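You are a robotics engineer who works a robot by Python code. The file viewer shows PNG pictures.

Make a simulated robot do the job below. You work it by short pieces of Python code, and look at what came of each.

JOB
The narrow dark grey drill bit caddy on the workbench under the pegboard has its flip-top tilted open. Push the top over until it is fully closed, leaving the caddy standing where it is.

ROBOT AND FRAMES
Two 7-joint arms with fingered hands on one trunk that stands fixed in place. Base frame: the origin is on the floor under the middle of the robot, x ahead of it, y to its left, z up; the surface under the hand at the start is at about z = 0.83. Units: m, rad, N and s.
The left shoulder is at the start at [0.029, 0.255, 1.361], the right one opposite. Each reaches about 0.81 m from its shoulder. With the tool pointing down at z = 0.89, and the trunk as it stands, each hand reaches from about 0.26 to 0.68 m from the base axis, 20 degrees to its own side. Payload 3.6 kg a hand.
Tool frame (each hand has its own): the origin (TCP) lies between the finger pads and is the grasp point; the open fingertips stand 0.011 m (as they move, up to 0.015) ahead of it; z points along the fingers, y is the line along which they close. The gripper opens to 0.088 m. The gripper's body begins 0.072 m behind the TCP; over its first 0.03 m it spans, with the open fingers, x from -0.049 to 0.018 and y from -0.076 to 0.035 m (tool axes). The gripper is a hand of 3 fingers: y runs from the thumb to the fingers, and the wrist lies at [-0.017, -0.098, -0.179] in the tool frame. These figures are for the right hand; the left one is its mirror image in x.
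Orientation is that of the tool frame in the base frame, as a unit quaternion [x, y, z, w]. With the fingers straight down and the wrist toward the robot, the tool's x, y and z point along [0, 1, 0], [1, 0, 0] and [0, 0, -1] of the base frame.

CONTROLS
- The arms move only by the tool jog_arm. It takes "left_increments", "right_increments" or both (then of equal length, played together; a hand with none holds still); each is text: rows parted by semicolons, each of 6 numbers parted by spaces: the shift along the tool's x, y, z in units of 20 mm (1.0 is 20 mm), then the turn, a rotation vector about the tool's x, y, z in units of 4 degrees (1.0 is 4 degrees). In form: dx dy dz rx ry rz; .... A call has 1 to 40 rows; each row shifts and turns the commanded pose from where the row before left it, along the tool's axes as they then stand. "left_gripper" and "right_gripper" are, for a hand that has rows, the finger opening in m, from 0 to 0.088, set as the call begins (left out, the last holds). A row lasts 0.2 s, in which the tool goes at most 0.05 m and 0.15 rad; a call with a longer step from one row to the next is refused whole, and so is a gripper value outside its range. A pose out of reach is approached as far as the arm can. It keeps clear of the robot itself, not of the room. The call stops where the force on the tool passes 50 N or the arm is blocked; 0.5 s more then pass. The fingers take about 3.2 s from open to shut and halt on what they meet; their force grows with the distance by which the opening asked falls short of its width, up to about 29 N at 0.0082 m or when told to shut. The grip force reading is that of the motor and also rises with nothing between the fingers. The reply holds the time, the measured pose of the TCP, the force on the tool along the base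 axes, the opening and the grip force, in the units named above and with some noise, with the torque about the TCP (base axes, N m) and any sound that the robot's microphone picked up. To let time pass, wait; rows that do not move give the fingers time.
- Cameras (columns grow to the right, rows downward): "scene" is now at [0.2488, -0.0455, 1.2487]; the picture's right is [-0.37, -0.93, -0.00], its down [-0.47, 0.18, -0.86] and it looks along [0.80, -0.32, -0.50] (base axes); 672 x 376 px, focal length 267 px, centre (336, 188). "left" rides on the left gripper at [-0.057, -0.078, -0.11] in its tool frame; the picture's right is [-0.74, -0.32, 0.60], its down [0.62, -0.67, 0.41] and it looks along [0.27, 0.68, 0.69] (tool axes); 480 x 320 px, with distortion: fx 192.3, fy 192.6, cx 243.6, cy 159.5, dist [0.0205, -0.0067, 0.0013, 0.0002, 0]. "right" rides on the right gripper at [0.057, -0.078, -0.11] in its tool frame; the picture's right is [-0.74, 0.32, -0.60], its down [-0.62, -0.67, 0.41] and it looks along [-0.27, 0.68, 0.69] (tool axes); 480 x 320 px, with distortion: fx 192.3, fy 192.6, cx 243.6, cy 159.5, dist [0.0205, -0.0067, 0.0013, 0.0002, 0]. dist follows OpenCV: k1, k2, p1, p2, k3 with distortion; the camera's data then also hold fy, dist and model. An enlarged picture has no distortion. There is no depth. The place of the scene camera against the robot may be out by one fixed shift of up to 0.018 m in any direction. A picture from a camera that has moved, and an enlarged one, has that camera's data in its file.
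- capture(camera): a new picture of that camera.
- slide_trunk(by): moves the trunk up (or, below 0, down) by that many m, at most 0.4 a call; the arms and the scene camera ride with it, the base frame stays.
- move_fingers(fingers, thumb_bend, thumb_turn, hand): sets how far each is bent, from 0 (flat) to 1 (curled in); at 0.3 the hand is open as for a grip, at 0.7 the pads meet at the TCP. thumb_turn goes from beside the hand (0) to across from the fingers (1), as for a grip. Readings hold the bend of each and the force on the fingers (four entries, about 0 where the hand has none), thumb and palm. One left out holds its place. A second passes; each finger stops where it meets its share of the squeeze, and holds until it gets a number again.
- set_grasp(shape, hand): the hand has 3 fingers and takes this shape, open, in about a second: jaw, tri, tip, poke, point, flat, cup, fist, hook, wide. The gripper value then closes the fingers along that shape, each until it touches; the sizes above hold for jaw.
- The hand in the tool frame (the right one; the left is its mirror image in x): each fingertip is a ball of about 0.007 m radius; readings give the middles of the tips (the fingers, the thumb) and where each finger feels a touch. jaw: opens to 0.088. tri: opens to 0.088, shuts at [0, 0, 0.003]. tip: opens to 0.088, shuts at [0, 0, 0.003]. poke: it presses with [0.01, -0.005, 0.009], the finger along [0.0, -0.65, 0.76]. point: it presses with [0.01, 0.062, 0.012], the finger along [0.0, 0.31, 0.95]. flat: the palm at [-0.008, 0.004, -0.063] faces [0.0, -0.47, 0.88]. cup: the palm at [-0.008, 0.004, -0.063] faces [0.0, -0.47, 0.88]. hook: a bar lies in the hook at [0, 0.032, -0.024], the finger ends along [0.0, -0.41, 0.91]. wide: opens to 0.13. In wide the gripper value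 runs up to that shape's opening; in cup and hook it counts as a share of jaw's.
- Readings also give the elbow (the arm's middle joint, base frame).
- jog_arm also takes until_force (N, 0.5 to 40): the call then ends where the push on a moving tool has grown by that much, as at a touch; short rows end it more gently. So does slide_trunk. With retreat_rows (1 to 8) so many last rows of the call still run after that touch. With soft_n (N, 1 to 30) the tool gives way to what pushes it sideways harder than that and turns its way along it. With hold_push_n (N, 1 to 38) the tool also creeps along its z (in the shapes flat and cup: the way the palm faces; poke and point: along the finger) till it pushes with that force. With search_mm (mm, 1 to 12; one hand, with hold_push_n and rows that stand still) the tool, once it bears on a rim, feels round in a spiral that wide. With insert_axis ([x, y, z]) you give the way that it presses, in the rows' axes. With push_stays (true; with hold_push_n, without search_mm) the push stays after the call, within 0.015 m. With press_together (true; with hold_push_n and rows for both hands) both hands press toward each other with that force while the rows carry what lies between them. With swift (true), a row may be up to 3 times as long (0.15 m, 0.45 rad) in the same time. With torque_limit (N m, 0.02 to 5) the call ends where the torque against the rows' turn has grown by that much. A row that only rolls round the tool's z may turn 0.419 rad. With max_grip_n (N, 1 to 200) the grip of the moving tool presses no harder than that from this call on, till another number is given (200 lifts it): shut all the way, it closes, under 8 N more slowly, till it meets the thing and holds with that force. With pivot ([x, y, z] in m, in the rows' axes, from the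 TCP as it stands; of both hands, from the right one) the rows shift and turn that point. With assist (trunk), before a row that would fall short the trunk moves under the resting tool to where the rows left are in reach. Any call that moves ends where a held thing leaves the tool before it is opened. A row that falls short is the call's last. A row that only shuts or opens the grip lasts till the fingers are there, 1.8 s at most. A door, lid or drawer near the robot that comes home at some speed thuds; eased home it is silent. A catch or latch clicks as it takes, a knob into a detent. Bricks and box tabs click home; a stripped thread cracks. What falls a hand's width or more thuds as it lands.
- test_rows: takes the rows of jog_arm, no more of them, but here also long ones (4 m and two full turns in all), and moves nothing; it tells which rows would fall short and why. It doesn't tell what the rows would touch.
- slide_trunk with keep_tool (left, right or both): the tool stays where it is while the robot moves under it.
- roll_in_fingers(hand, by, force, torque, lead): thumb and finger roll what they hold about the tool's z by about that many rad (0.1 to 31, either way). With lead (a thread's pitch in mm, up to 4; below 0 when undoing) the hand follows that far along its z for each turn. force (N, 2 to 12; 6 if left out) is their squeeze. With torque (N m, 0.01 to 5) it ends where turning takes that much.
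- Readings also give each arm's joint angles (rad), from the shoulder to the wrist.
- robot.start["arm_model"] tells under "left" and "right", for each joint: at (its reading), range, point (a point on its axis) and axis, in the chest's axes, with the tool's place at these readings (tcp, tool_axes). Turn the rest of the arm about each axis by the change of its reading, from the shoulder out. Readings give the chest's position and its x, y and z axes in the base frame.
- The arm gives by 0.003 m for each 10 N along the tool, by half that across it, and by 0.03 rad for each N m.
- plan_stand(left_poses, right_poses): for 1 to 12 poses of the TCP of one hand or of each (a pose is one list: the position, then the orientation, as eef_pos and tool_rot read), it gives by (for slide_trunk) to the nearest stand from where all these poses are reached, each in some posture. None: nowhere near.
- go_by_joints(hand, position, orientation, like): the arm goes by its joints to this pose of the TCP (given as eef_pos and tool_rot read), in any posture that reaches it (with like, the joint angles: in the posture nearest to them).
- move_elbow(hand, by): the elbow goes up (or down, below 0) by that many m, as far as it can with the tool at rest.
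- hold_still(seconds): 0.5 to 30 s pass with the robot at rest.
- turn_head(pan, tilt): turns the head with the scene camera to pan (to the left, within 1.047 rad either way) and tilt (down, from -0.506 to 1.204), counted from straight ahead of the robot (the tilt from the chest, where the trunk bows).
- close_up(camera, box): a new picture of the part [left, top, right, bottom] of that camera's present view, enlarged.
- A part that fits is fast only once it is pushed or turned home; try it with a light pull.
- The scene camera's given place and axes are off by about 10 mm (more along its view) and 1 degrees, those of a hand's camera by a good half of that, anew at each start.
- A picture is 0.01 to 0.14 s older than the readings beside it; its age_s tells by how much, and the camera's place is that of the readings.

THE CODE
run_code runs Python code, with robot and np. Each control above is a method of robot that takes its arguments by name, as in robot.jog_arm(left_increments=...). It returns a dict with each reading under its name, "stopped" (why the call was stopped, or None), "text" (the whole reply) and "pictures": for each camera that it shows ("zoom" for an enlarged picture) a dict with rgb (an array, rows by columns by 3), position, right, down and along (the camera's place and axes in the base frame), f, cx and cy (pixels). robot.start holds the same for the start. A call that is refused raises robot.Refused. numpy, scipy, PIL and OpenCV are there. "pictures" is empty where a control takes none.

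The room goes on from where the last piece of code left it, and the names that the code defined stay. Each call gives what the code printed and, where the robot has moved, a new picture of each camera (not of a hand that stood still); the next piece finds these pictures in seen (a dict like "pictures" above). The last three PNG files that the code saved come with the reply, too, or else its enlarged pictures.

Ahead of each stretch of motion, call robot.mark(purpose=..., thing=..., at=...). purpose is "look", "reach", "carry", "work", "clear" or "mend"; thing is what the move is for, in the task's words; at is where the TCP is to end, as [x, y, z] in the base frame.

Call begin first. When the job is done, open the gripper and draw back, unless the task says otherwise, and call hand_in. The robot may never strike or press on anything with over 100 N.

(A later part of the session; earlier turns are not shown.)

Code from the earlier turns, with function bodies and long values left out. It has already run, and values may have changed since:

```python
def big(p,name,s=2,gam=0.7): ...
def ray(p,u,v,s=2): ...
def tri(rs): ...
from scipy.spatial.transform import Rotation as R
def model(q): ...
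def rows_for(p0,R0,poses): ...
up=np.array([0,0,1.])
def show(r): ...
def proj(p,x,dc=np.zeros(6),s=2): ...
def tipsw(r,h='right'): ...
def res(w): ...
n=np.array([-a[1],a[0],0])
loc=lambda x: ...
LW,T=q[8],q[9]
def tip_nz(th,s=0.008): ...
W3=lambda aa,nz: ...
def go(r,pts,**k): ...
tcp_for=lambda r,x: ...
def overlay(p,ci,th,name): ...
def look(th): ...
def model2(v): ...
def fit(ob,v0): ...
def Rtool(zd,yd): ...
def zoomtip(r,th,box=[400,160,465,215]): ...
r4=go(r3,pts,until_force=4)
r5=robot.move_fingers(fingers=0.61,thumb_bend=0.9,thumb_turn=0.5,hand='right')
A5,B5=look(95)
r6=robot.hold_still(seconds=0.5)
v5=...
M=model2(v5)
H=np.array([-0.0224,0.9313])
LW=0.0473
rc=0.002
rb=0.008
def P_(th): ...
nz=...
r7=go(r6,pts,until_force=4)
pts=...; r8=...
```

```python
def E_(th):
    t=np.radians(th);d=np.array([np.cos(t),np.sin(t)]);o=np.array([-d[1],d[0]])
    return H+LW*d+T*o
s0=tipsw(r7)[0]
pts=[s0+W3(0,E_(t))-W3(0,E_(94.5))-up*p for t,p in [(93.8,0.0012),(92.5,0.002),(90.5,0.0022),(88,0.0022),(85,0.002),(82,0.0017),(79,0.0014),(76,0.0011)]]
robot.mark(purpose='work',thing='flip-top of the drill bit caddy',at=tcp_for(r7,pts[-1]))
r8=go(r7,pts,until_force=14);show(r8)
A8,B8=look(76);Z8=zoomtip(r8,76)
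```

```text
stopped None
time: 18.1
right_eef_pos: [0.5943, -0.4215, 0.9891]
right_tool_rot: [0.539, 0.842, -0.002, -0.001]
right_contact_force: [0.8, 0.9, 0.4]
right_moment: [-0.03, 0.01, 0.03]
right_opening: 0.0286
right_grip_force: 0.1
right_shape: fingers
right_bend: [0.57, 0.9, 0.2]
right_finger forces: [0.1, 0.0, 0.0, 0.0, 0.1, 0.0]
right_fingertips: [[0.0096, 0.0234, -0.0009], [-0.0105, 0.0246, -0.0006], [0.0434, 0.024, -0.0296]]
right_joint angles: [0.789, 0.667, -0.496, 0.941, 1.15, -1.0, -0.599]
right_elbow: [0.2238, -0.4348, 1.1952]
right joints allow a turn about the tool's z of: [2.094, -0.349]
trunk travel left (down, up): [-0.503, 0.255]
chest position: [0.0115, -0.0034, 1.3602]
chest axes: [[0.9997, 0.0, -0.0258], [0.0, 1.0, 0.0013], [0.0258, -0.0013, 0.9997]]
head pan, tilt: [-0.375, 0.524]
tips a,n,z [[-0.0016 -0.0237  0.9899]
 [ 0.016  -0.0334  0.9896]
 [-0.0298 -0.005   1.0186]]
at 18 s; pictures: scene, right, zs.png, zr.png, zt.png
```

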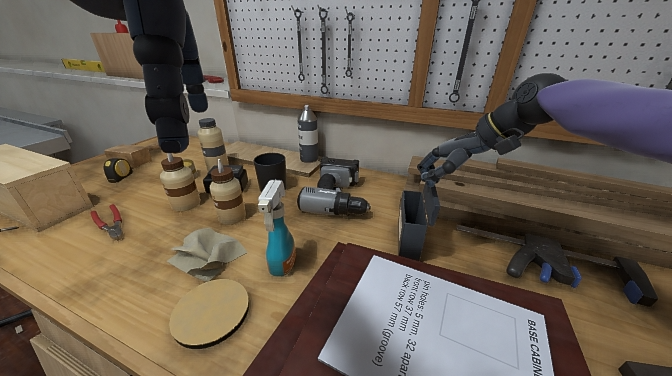

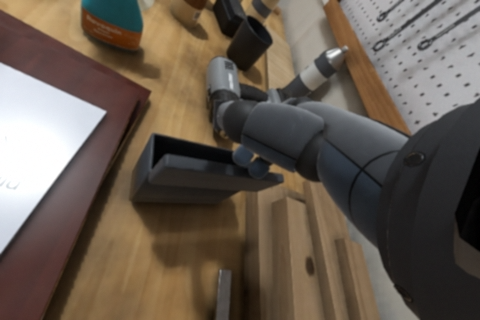

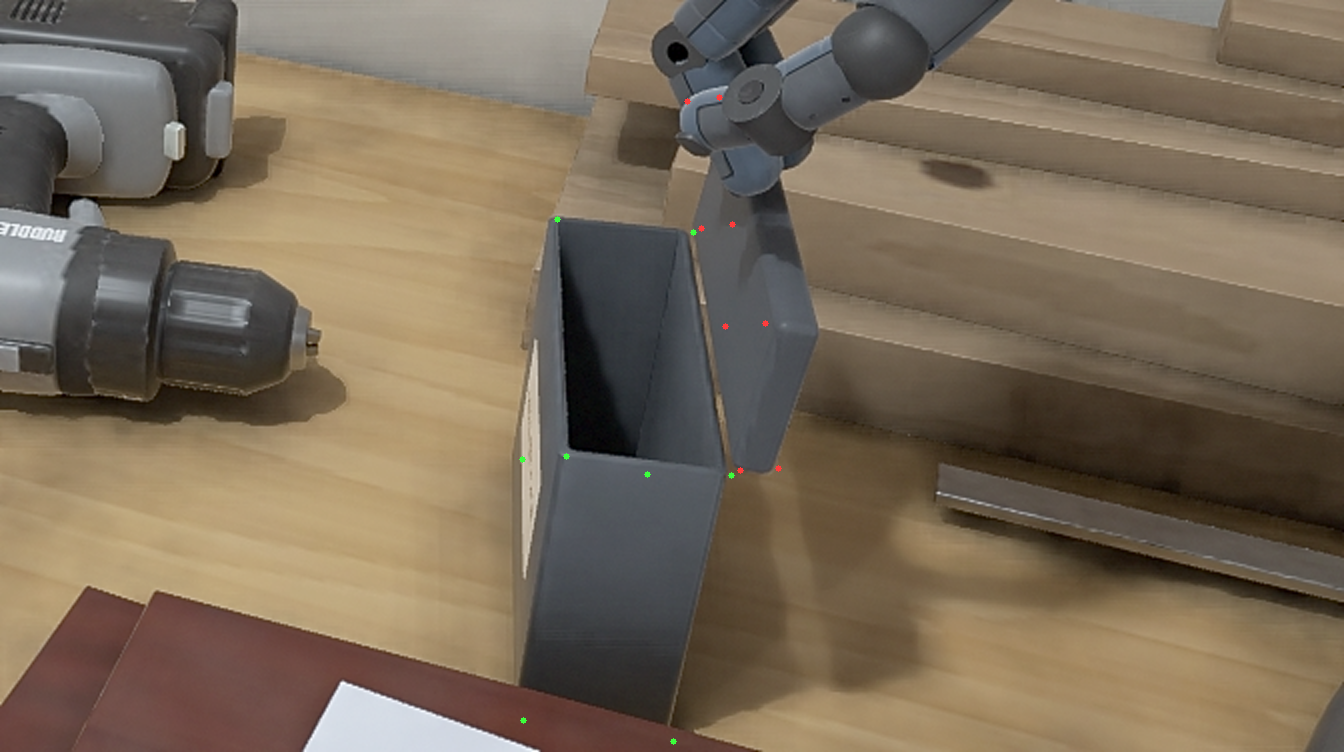

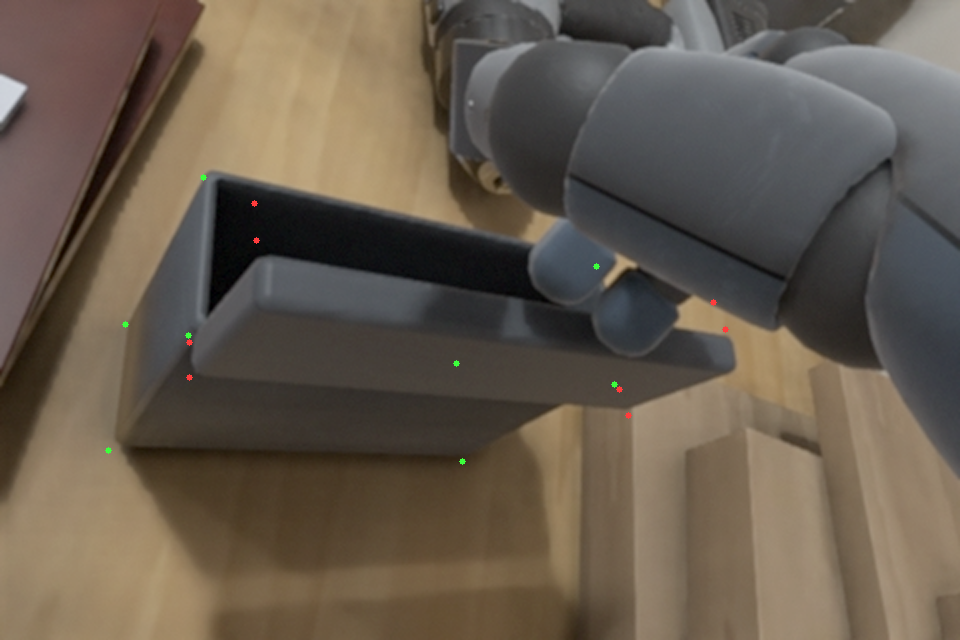

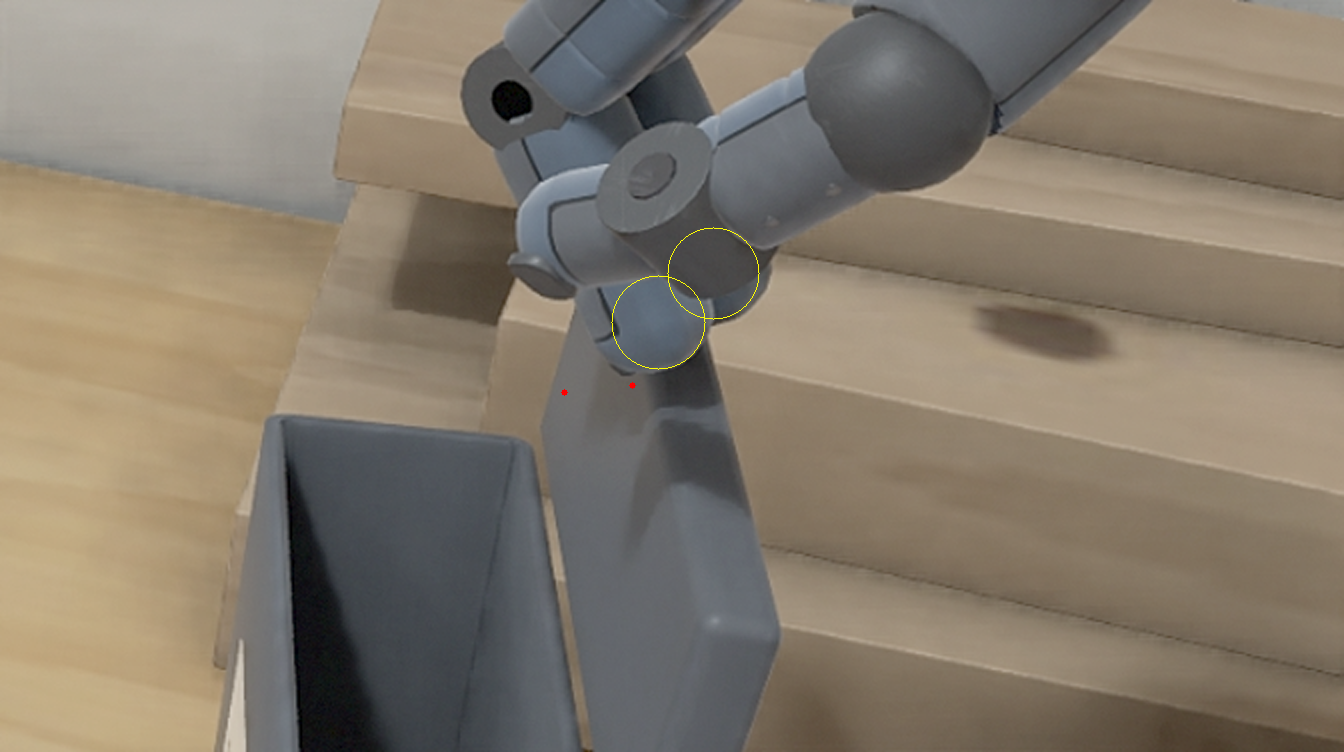

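```python
Rm=R.from_quat(r8['right_tool_rot']);p=np.array(r8['right_eef_pos'])
goal=W3(-0.008,(-0.031,0.999))-Rm.apply([0.0103,0.0515,0.0033])
mid=p+(goal-p)*np.array([0.15,0.15,1.2])
robot.mark(purpose='mend',thing='flip-top of the drill bit caddy',at=[float(x) for x in goal])
r9=robot.jog_arm(right_increments=rows_for(p,Rm,[((1-t)**2*p+2*t*(1-t)*mid+t*t*goal,Rm) for t in (0.25,0.55,0.82,1)]))
r9=robot.set_grasp(shape='jaw',hand='right');show(r9)
A9,B9=look(94);Z9=zoomtip(r9,94)
```

```text
stopped None
time: 20.2
right_eef_pos: [0.5602, -0.4356, 1.0032]
right_tool_rot: [0.539, 0.842, -0.002, -0.001]
right_contact_force: [-0.4, 0.1, -0.7]
right_moment: [-0.02, 0.0, 0.02]
right_opening: 0.0833
right_grip_force: 0.1
right_shape: jaw
right_bend: [0.3, 0.33, 0.96]
right_finger forces: [0.0, 0.1, 0.0, 0.0, 0.1, 0.0]
right_fingertips: [[0.0105, 0.0514, 0.0033], [-0.0102, 0.0505, 0.0038], [0.0021, -0.0475, 0.0021]]
right_joint angles: [0.665, 0.787, -0.45, 1.155, 1.18, -1.031, -0.515]
right_elbow: [0.1864, -0.4697, 1.1925]
trunk travel left (down, up): [-0.503, 0.255]
chest position: [0.0114, -0.0036, 1.3602]
chest axes: [[0.9997, 0.0, -0.0257], [0.0, 1.0, 0.0014], [0.0257, -0.0014, 0.9997]]
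head pan, tilt: [-0.375, 0.524]
tips a,n,z [[-0.0084 -0.0299  0.9997]
 [ 0.0086 -0.0418  0.9992]
 [-0.0541 -0.118   1.0013]]
at 20 s; pictures: scene, right, zs.png, zr.png, zt.png
```

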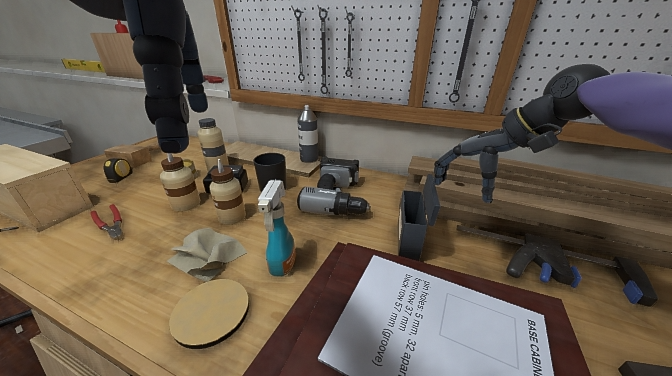

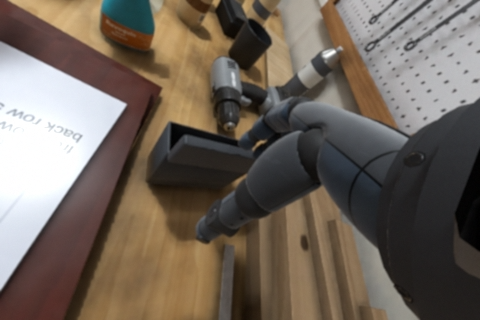

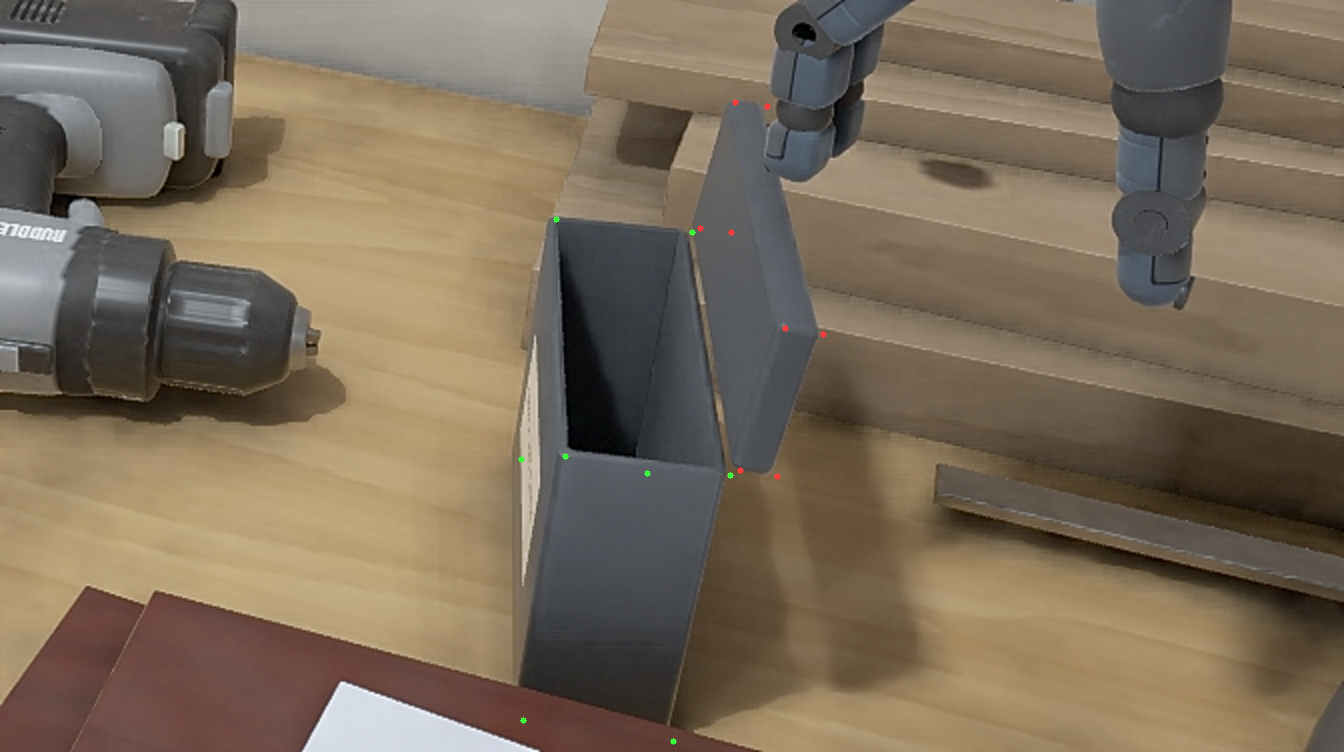

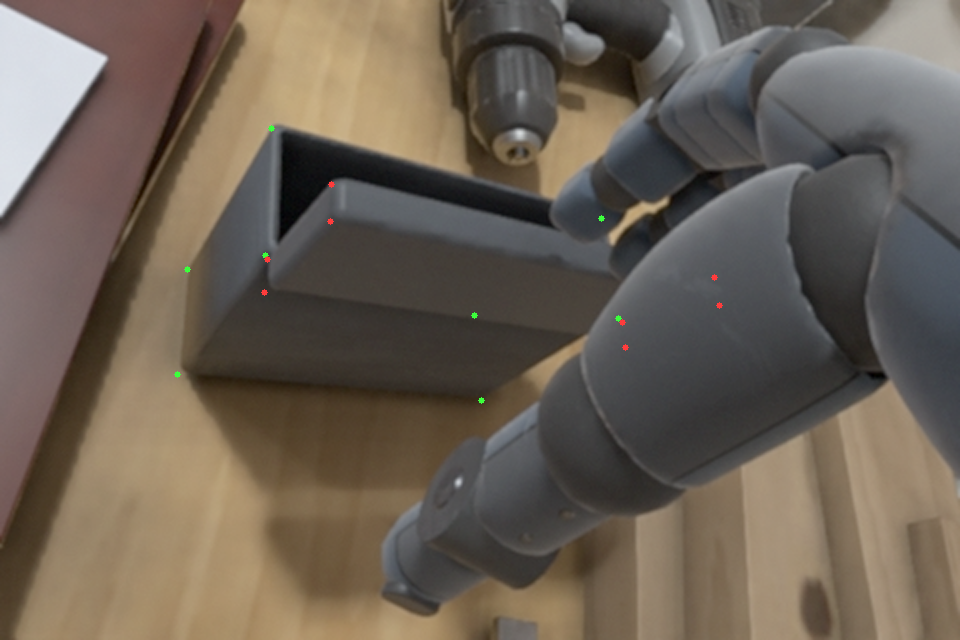

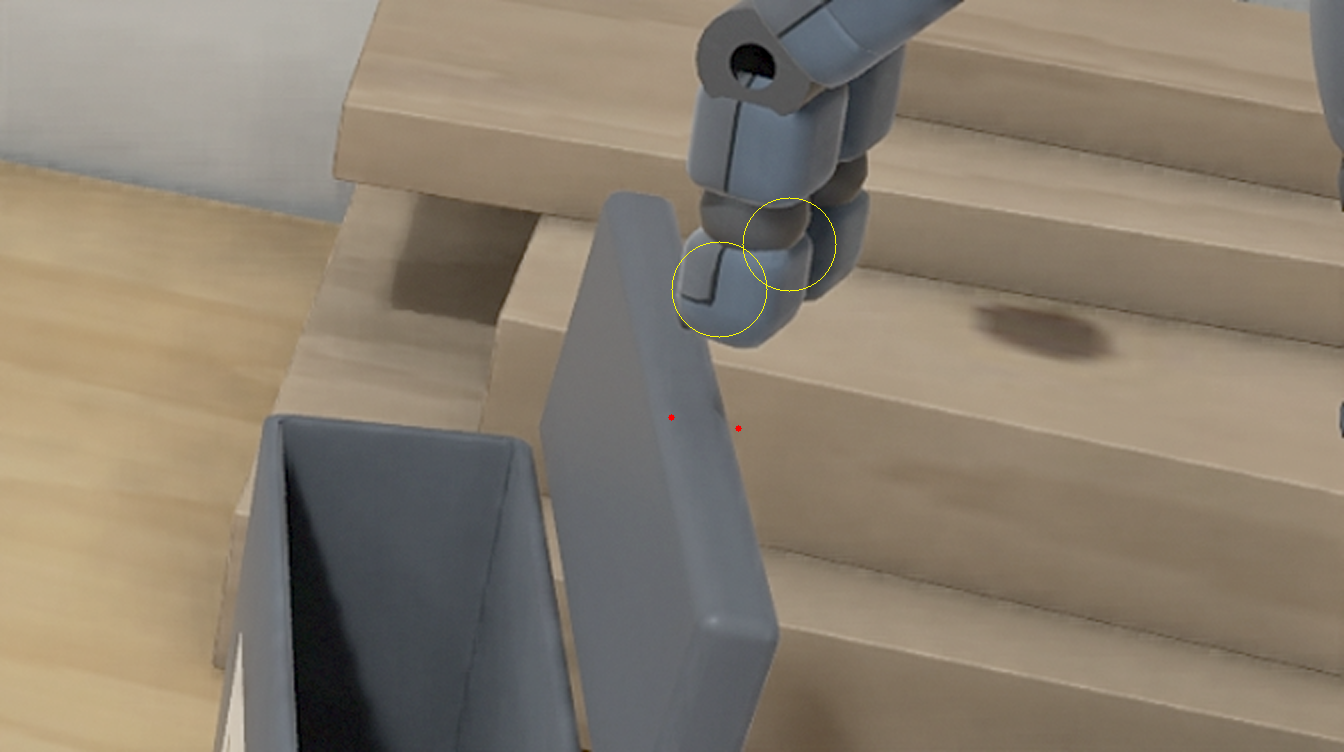

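```python
s0=tipsw(r9)[0]
pts=[s0+n*dn-up*dz for dn,dz in [(0.0015,0.003),(0.003,0.007),(0.0037,0.010),(0.004,0.0115),(0.0042,0.0125),(0.0045,0.0135),(0.0049,0.0145),(0.0053,0.0155),(0.0057,0.0165),(0.0061,0.0175)]]
robot.mark(purpose='work',thing='flip-top of the drill bit caddy',at=tcp_for(r9,pts[-3]))
r10=go(r9,pts,until_force=6);show(r10)
A10,B10=look(94);Z10=zoomtip(r10,94)
```

```text
stopped None
time: 22.7
right_eef_pos: [0.5641, -0.4323, 0.9876]
right_tool_rot: [0.54, 0.842, 0.002, 0.002]
right_contact_force: [-1.1, 0.4, 4.9]
right_moment: [0.1, -0.22, 0.01]
right_opening: 0.0797
right_grip_force: 0.0
right_shape: jaw
right_bend: [0.3, 0.35, 0.97]
right_finger forces: [1.0, 3.6, 0.0, 0.0, 0.0, 0.1]
right_fingertips: [[0.0098, 0.0509, 0.003], [-0.0104, 0.0503, 0.0034], [0.0008, -0.0522, 0.001]]
right_touch: [[0.0094, 0.052, 0.0089], [-0.0054, 0.0558, 0.0093], -]
right_joint angles: [0.66, 0.757, -0.454, 1.114, 1.176, -0.993, -0.545]
right_elbow: [0.1886, -0.4574, 1.1875]
right joints allow a turn about the tool's z of: [2.443, -0.524]
trunk travel left (down, up): [-0.503, 0.255]
chest position: [0.0118, -0.0018, 1.3608]
chest axes: [[0.9997, 0.0, -0.0252], [0.0, 1.0, 0.0012], [0.0252, -0.0012, 0.9997]]
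head pan, tilt: [-0.375, 0.524]
tips a,n,z [[-0.0065 -0.0259  0.9849]
 [ 0.0103 -0.0372  0.9845]
 [-0.0541 -0.1177  0.9863]]
at 24 s; pictures: scene, right, zs.png, zr.png, zt.png
```

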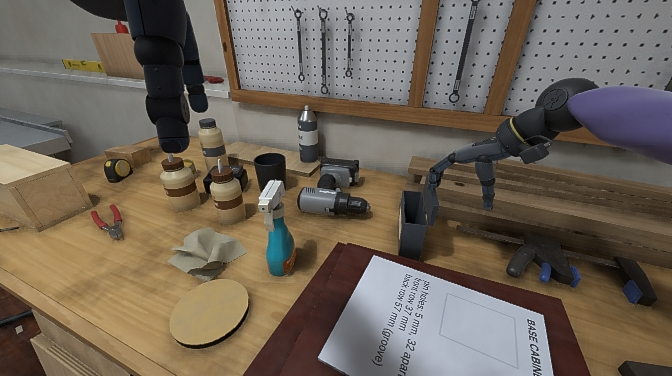

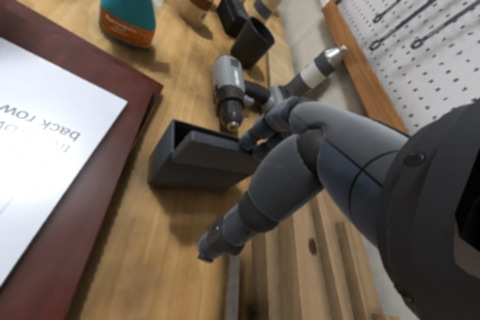

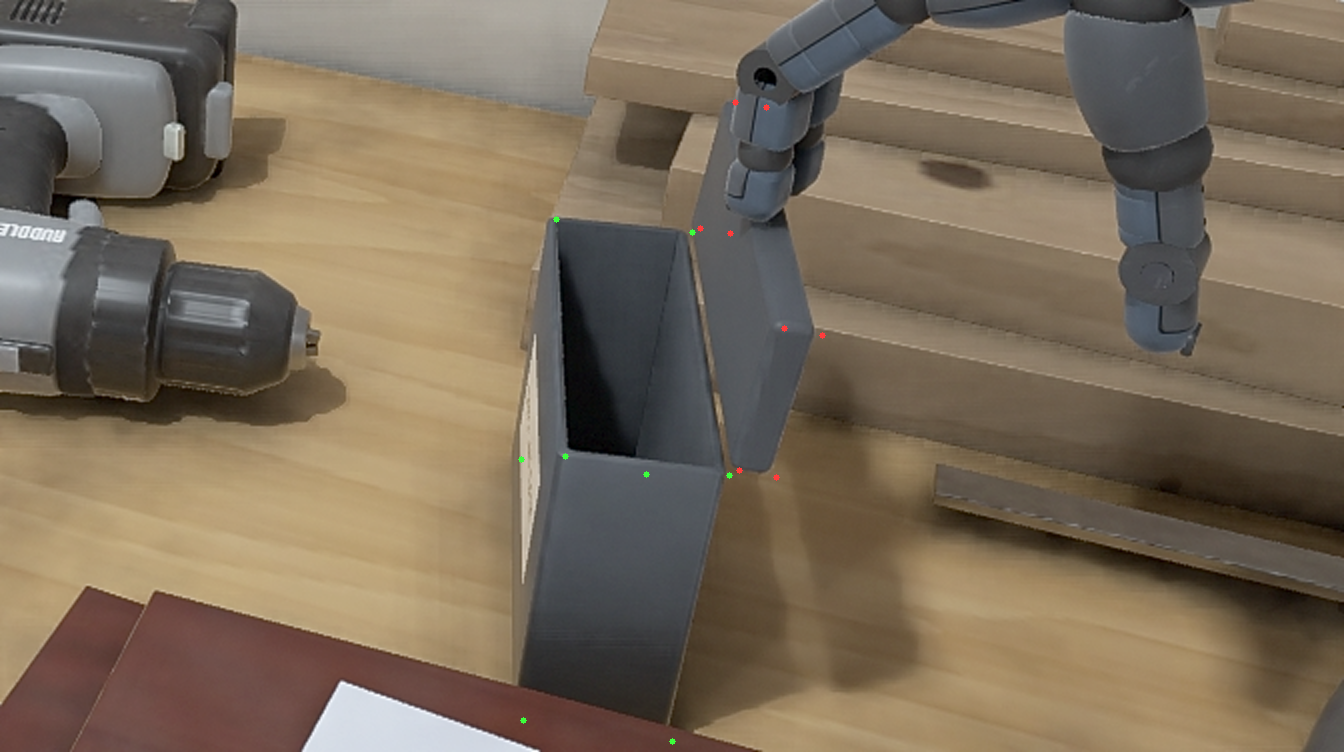

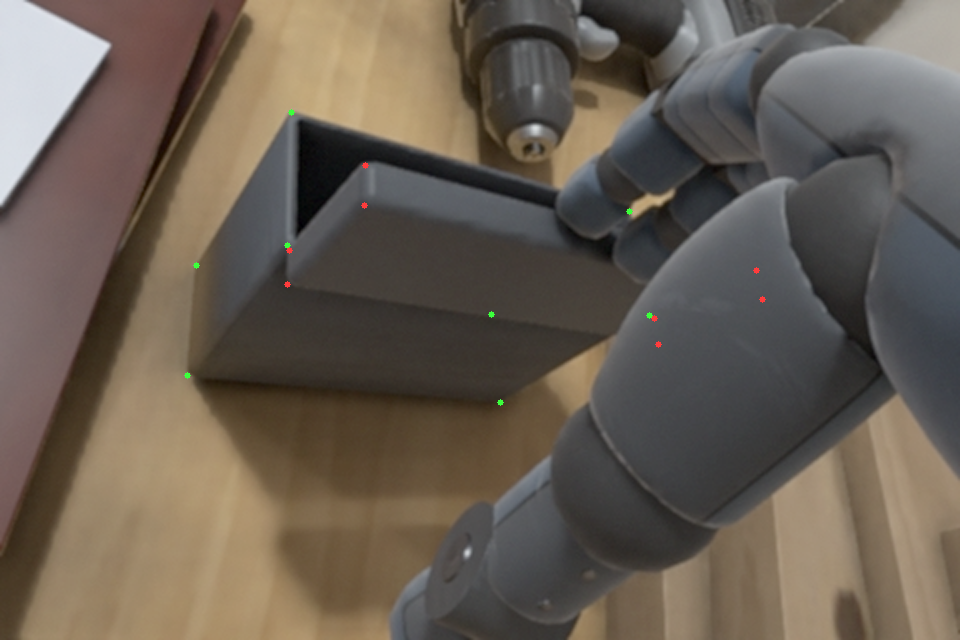

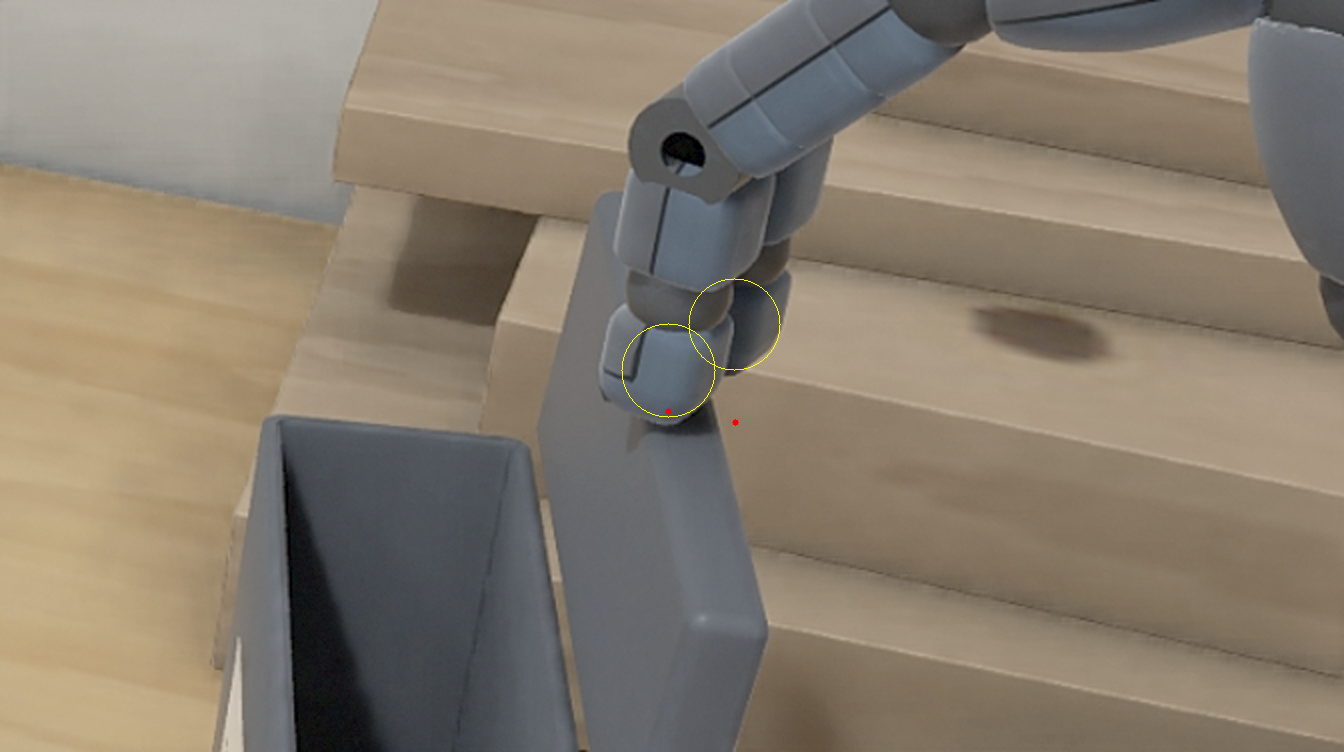

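```python
arc=lambda ph,rad=0.048:H+rad*np.array([np.cos(np.radians(ph)),np.sin(np.radians(ph))])
s0=tipsw(r10)[0]
pts=[s0+W3(0,arc(t,0.048+e))-W3(0,arc(100.5)) for t,e in [(98.5,-0.0003),(96,-0.0006),(93,-0.0007),(90,-0.0005),(87,-0.0002),(84,0.0002),(80.5,0.0005)]]
robot.mark(purpose='work',thing='flip-top of the drill bit caddy',at=tcp_for(r10,pts[-1]))
r11=go(r10,pts,until_force=12);show(r11)
A11,B11=look(72);Z11=zoomtip(r11,72)
```

```text
stopped None
time: 26.1
right_eef_pos: [0.5734, -0.4183, 0.99]
right_tool_rot: [0.541, 0.841, 0.003, 0.004]
right_contact_force: [0.6, -0.3, 4.9]
right_moment: [0.08, -0.23, -0.02]
right_opening: 0.0818
right_grip_force: 0.1
right_shape: jaw
right_bend: [0.29, 0.36, 0.97]
right_finger forces: [0.0, 4.6, 0.0, 0.0, 0.0, 0.1]
right_fingertips: [[0.0096, 0.0523, 0.0038], [-0.0101, 0.0525, 0.0029], [0.0008, -0.0522, 0.001]]
right_touch: [-, [-0.0108, 0.0528, 0.0091], -]
right_joint angles: [0.682, 0.728, -0.469, 1.105, 1.143, -0.99, -0.517]
right_elbow: [0.2014, -0.451, 1.1855]
right joints allow a turn about the tool's z of: [2.269, -0.524]
trunk travel left (down, up): [-0.503, 0.255]
chest position: [0.012, -0.0017, 1.3608]
chest axes: [[0.9997, 0.0, -0.0253], [0.0, 1.0, 0.0011], [0.0253, -0.0011, 0.9997]]
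head pan, tilt: [-0.375, 0.524]
tips a,n,z [[-0.0052 -0.008   0.9867]
 [ 0.0115 -0.0185  0.9876]
 [-0.0541 -0.1008  0.9885]]
at 27 s; pictures: scene, right, zs.png, zr.png, zt.png
```

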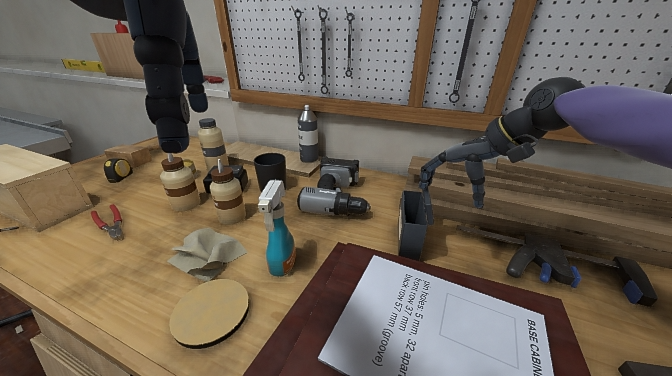

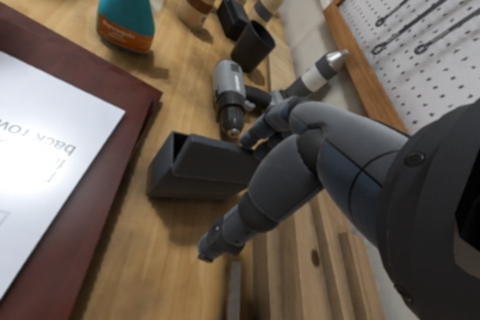

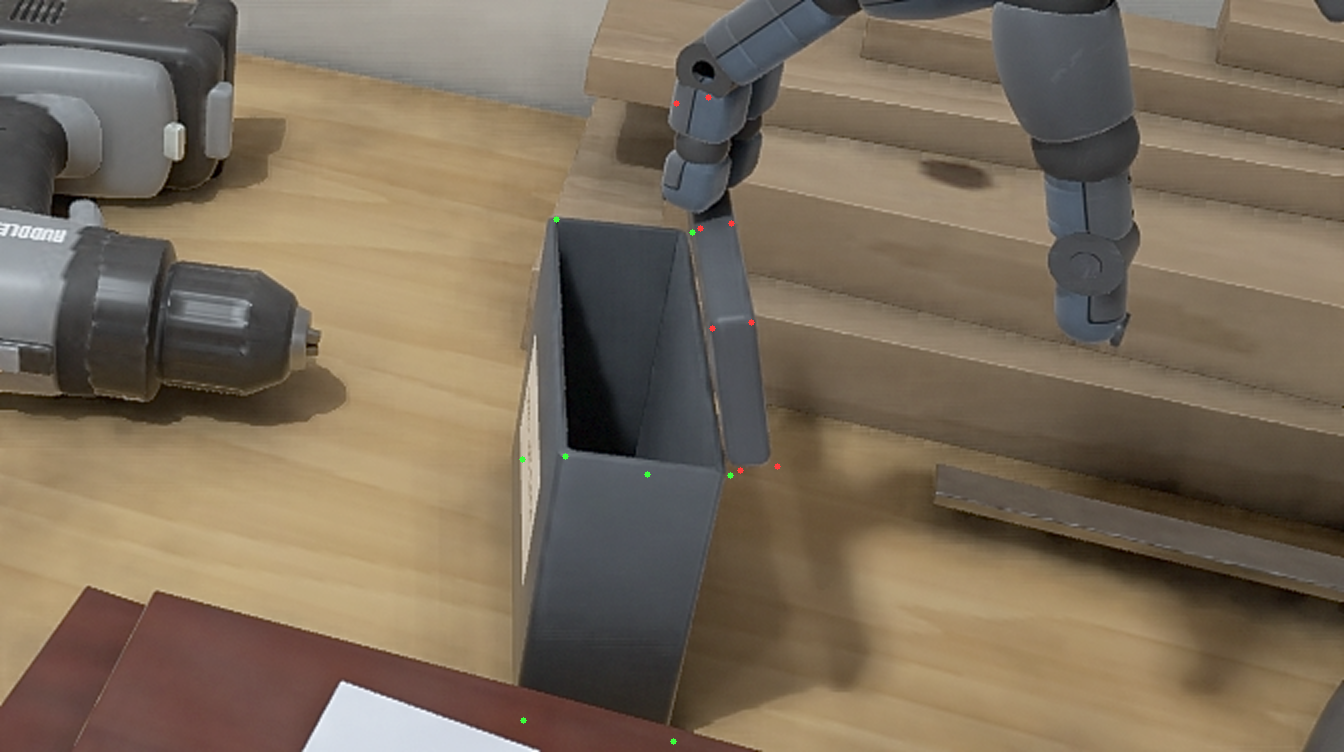

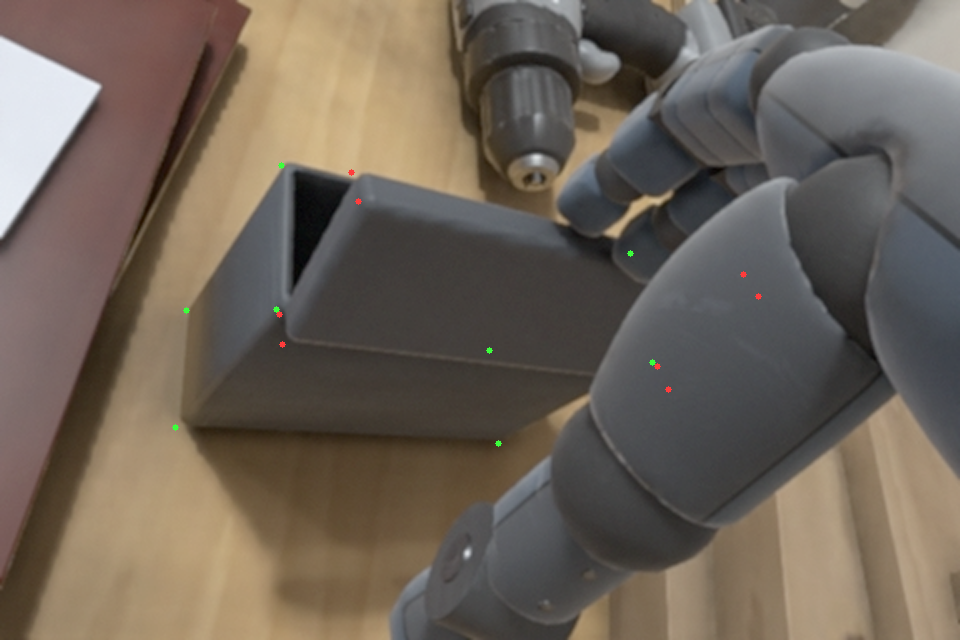

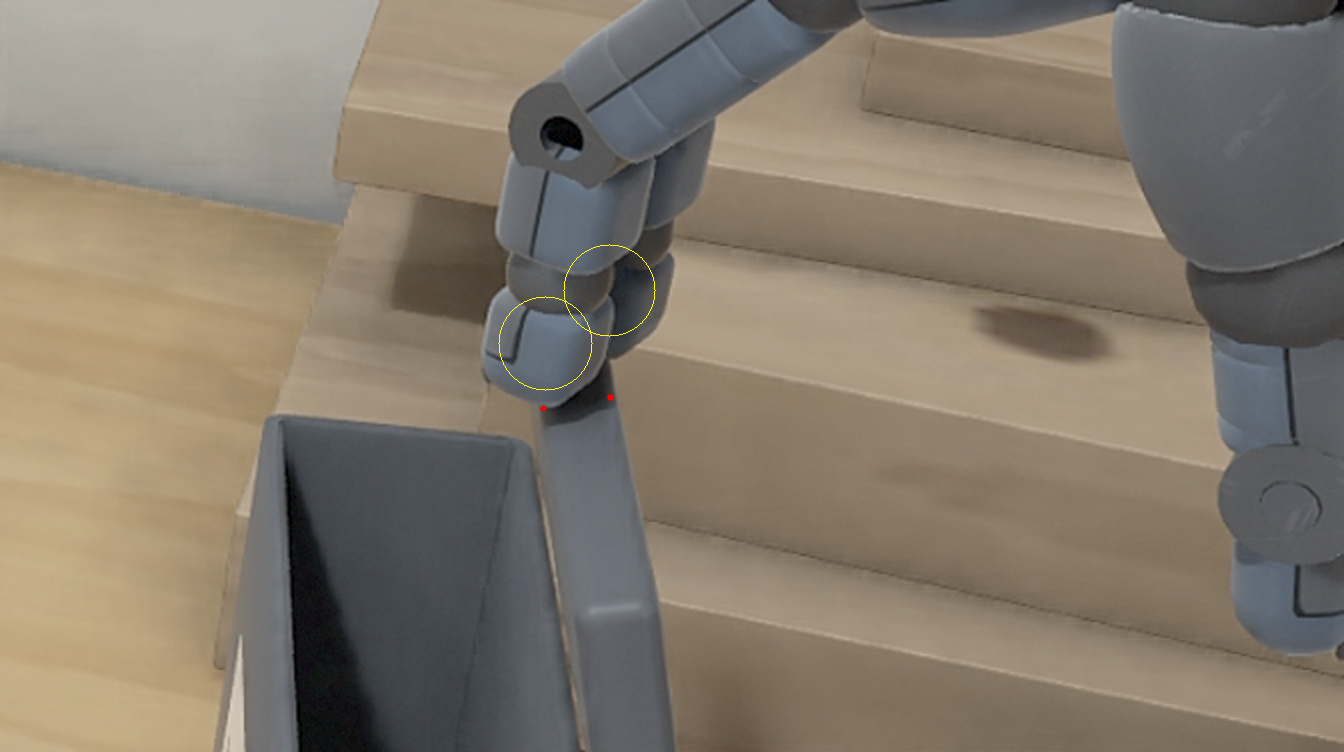

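```python
s0=tipsw(r11)[0]
pts=[s0+W3(0,arc(t,0.0483))-W3(0,arc(86,0.0483))+up*e for t,e in [(83,0.0007),(79,0.0014),(74.5,0.0019),(70,0.0022),(65,0.0024),(60,0.0025),(55.5,0.0025),(51,0.0025)]]
robot.mark(purpose='work',thing='flip-top of the drill bit caddy',at=tcp_for(r11,pts[-1]))
r12=go(r11,pts,until_force=12);show(r12)
A12,B12=look(40);Z12=zoomtip(r12,40,[390,165,455,220])
```

```text
stopped None
time: 29.8
right_eef_pos: [0.5848, -0.3956, 0.9788]
right_tool_rot: [0.539, 0.842, -0.001, 0.001]
right_contact_force: [0.0, 0.3, 0.3]
right_moment: [0.0, -0.04, 0.02]
right_opening: 0.0816
right_grip_force: 0.1
right_shape: jaw
right_bend: [0.3, 0.36, 0.97]
right_finger forces: [0.0, 1.0, 0.0, 0.0, 0.1, 0.0]
right_fingertips: [[0.0093, 0.0514, 0.0039], [-0.0099, 0.0513, 0.0041], [0.0008, -0.0522, 0.001]]
right_touch: [-, [-0.0095, 0.0497, 0.0102], -]
right_joint angles: [0.724, 0.66, -0.503, 1.047, 1.096, -0.977, -0.501]
right_elbow: [0.2133, -0.4344, 1.184]
right joints allow a turn about the tool's z of: [2.269, -0.524]
trunk travel left (down, up): [-0.503, 0.255]
chest position: [0.012, -0.0017, 1.3608]
chest axes: [[0.9997, 0.0, -0.0257], [0.0, 1.0, 0.0011], [0.0257, -0.0011, 0.9997]]
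head pan, tilt: [-0.375, 0.524]
tips a,n,z [[-0.0085  0.0164  0.9748]
 [ 0.0077  0.006   0.9747]
 [-0.0566 -0.0757  0.9778]]
at 31 s; pictures: scene, right, zs.png, zr.png, zt.png
```

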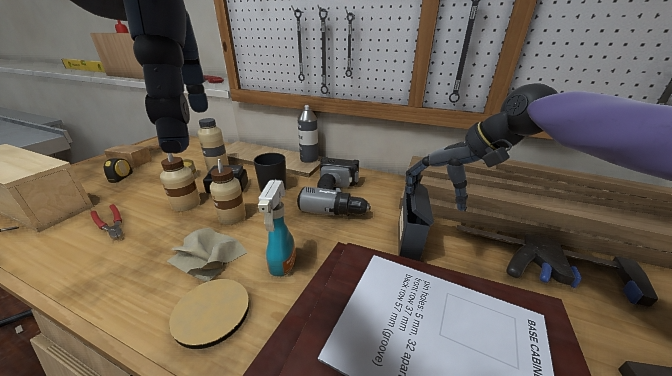

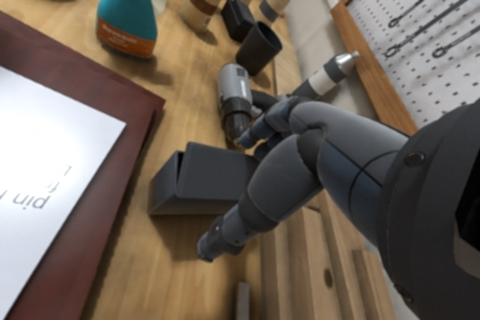

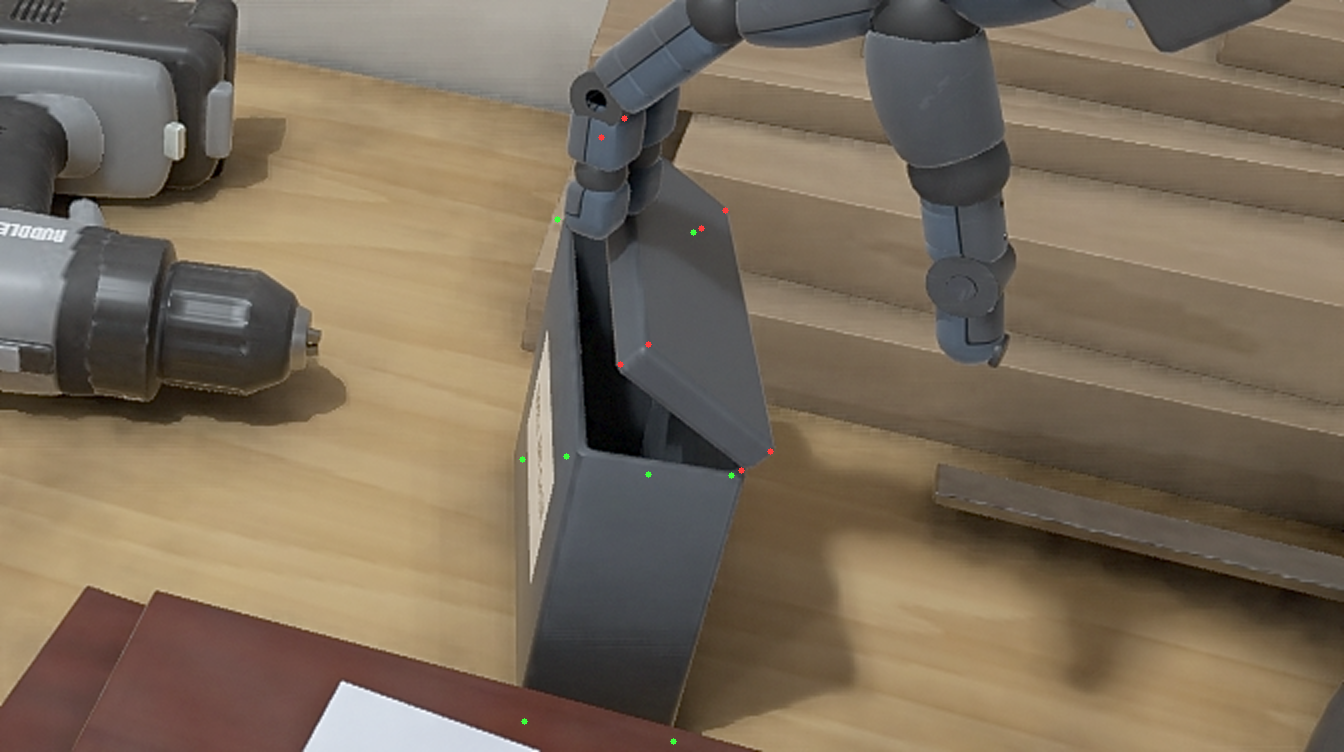

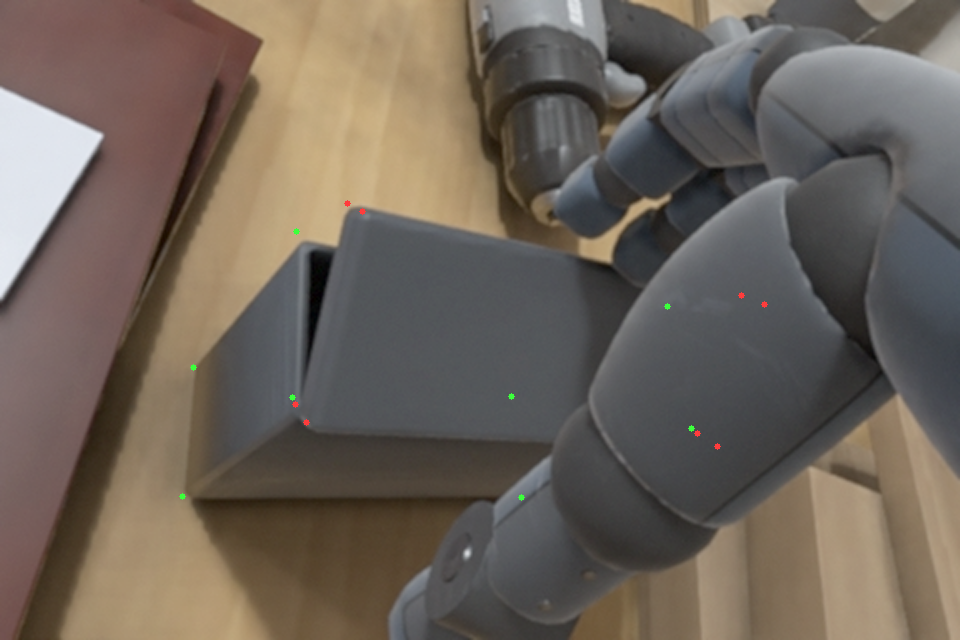

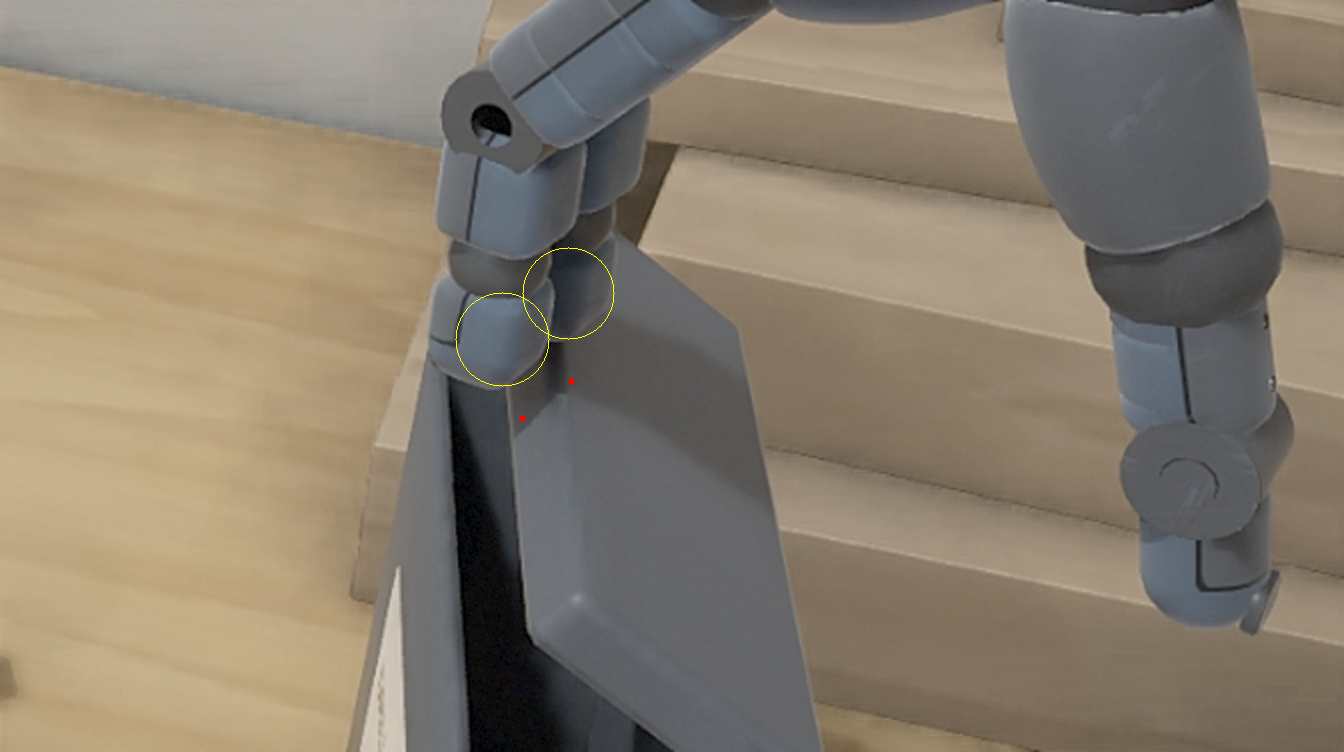

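```python
def C_(th):
    t=np.radians(th);d=np.array([np.cos(t),np.sin(t)]);o=np.array([-d[1],d[0]])
    return H+0.041*d+T*o+[-0.0068,0.0063]
nz=[(0.0185,0.9762),(0.017,0.978),(0.011,0.9785),(0.004,0.9765),(-0.0005,0.9725),(-0.001,0.969)]+[C_(t) for t in (31,26,21,16,11,7,4,2,0)]+[C_(0)-[0,d] for d in (0.001,0.002,0.003,0.004,0.005)]
print(np.array(nz))
pts=[W3(-0.0085,x) for x in nz]
robot.mark(purpose='work',thing='flip-top of the drill bit caddy',at=tcp_for(r12,pts[-5]))
r13=go(r12,pts,until_force=7);show(r13)
A13,B13=look(0);Z13=zoomtip(r13,0,[385,180,450,240])
```

```text
[[ 0.0185  0.9762]
 [ 0.017   0.978 ]
 [ 0.011   0.9785]
 [ 0.004   0.9765]
 [-0.0005  0.9725]
 [-0.001   0.969 ]
 [ 0.001   0.9669]
 [ 0.0034  0.9642]
 [ 0.0056  0.9613]
 [ 0.0076  0.9581]
 [ 0.0092  0.9548]
 [ 0.0103  0.9521]
 [ 0.011   0.95  ]
 [ 0.0114  0.9486]
 [ 0.0118  0.9472]
 [ 0.0118  0.9462]
 [ 0.0118  0.9452]
 [ 0.0118  0.9442]
 [ 0.0118  0.9432]
 [ 0.0118  0.9422]]
stopped stopped in row 20 (right hand): the force on the tool changed by as much as was asked; the commanded pose now lies on the row's line, as far along as the tool got
time: 35.9
right_eef_pos: [0.5844, -0.3994, 0.9524]
right_tool_rot: [0.539, 0.842, 0.003, 0.002]
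right_contact_force: [0.2, -1.0, 1.8]
right_moment: [0.04, -0.12, -0.03]
right_opening: 0.0822
right_grip_force: 0.0
right_shape: jaw
right_bend: [0.3, 0.36, 0.97]
right_finger forces: [1.1, 1.3, 0.1, 0.0, 0.0, 0.0]
right_fingertips: [[0.0093, 0.0514, 0.0039], [-0.0099, 0.0513, 0.0041], [0.0008, -0.0522, 0.001]]
right_touch: [[0.0092, 0.0526, 0.0099], [-0.0103, 0.0546, 0.0104], -]
right_joint angles: [0.707, 0.63, -0.49, 0.963, 1.121, -0.918, -0.585]
right_elbow: [0.2139, -0.428, 1.1759]
right joints allow a turn about the tool's z of: [2.094, -0.349]
trunk travel left (down, up): [-0.503, 0.255]
chest position: [0.0118, -0.0016, 1.3608]
chest axes: [[0.9997, 0.0001, -0.0255], [0.0, 1.0, 0.0011], [0.0255, -0.0011, 0.9997]]
head pan, tilt: [-0.375, 0.524]
heard: thud
stopped in row 20 (right hand): the force on the tool changed by as much as was asked; the commanded pose now lies on the row's line, as far along as the tool got
tips a,n,z [[-0.0067  0.013   0.9489]
 [ 0.0095  0.0027  0.9487]
 [-0.0549 -0.0791  0.951 ]]
at 37 s; pictures: scene, right, zs.png, zr.png, zt.png
```

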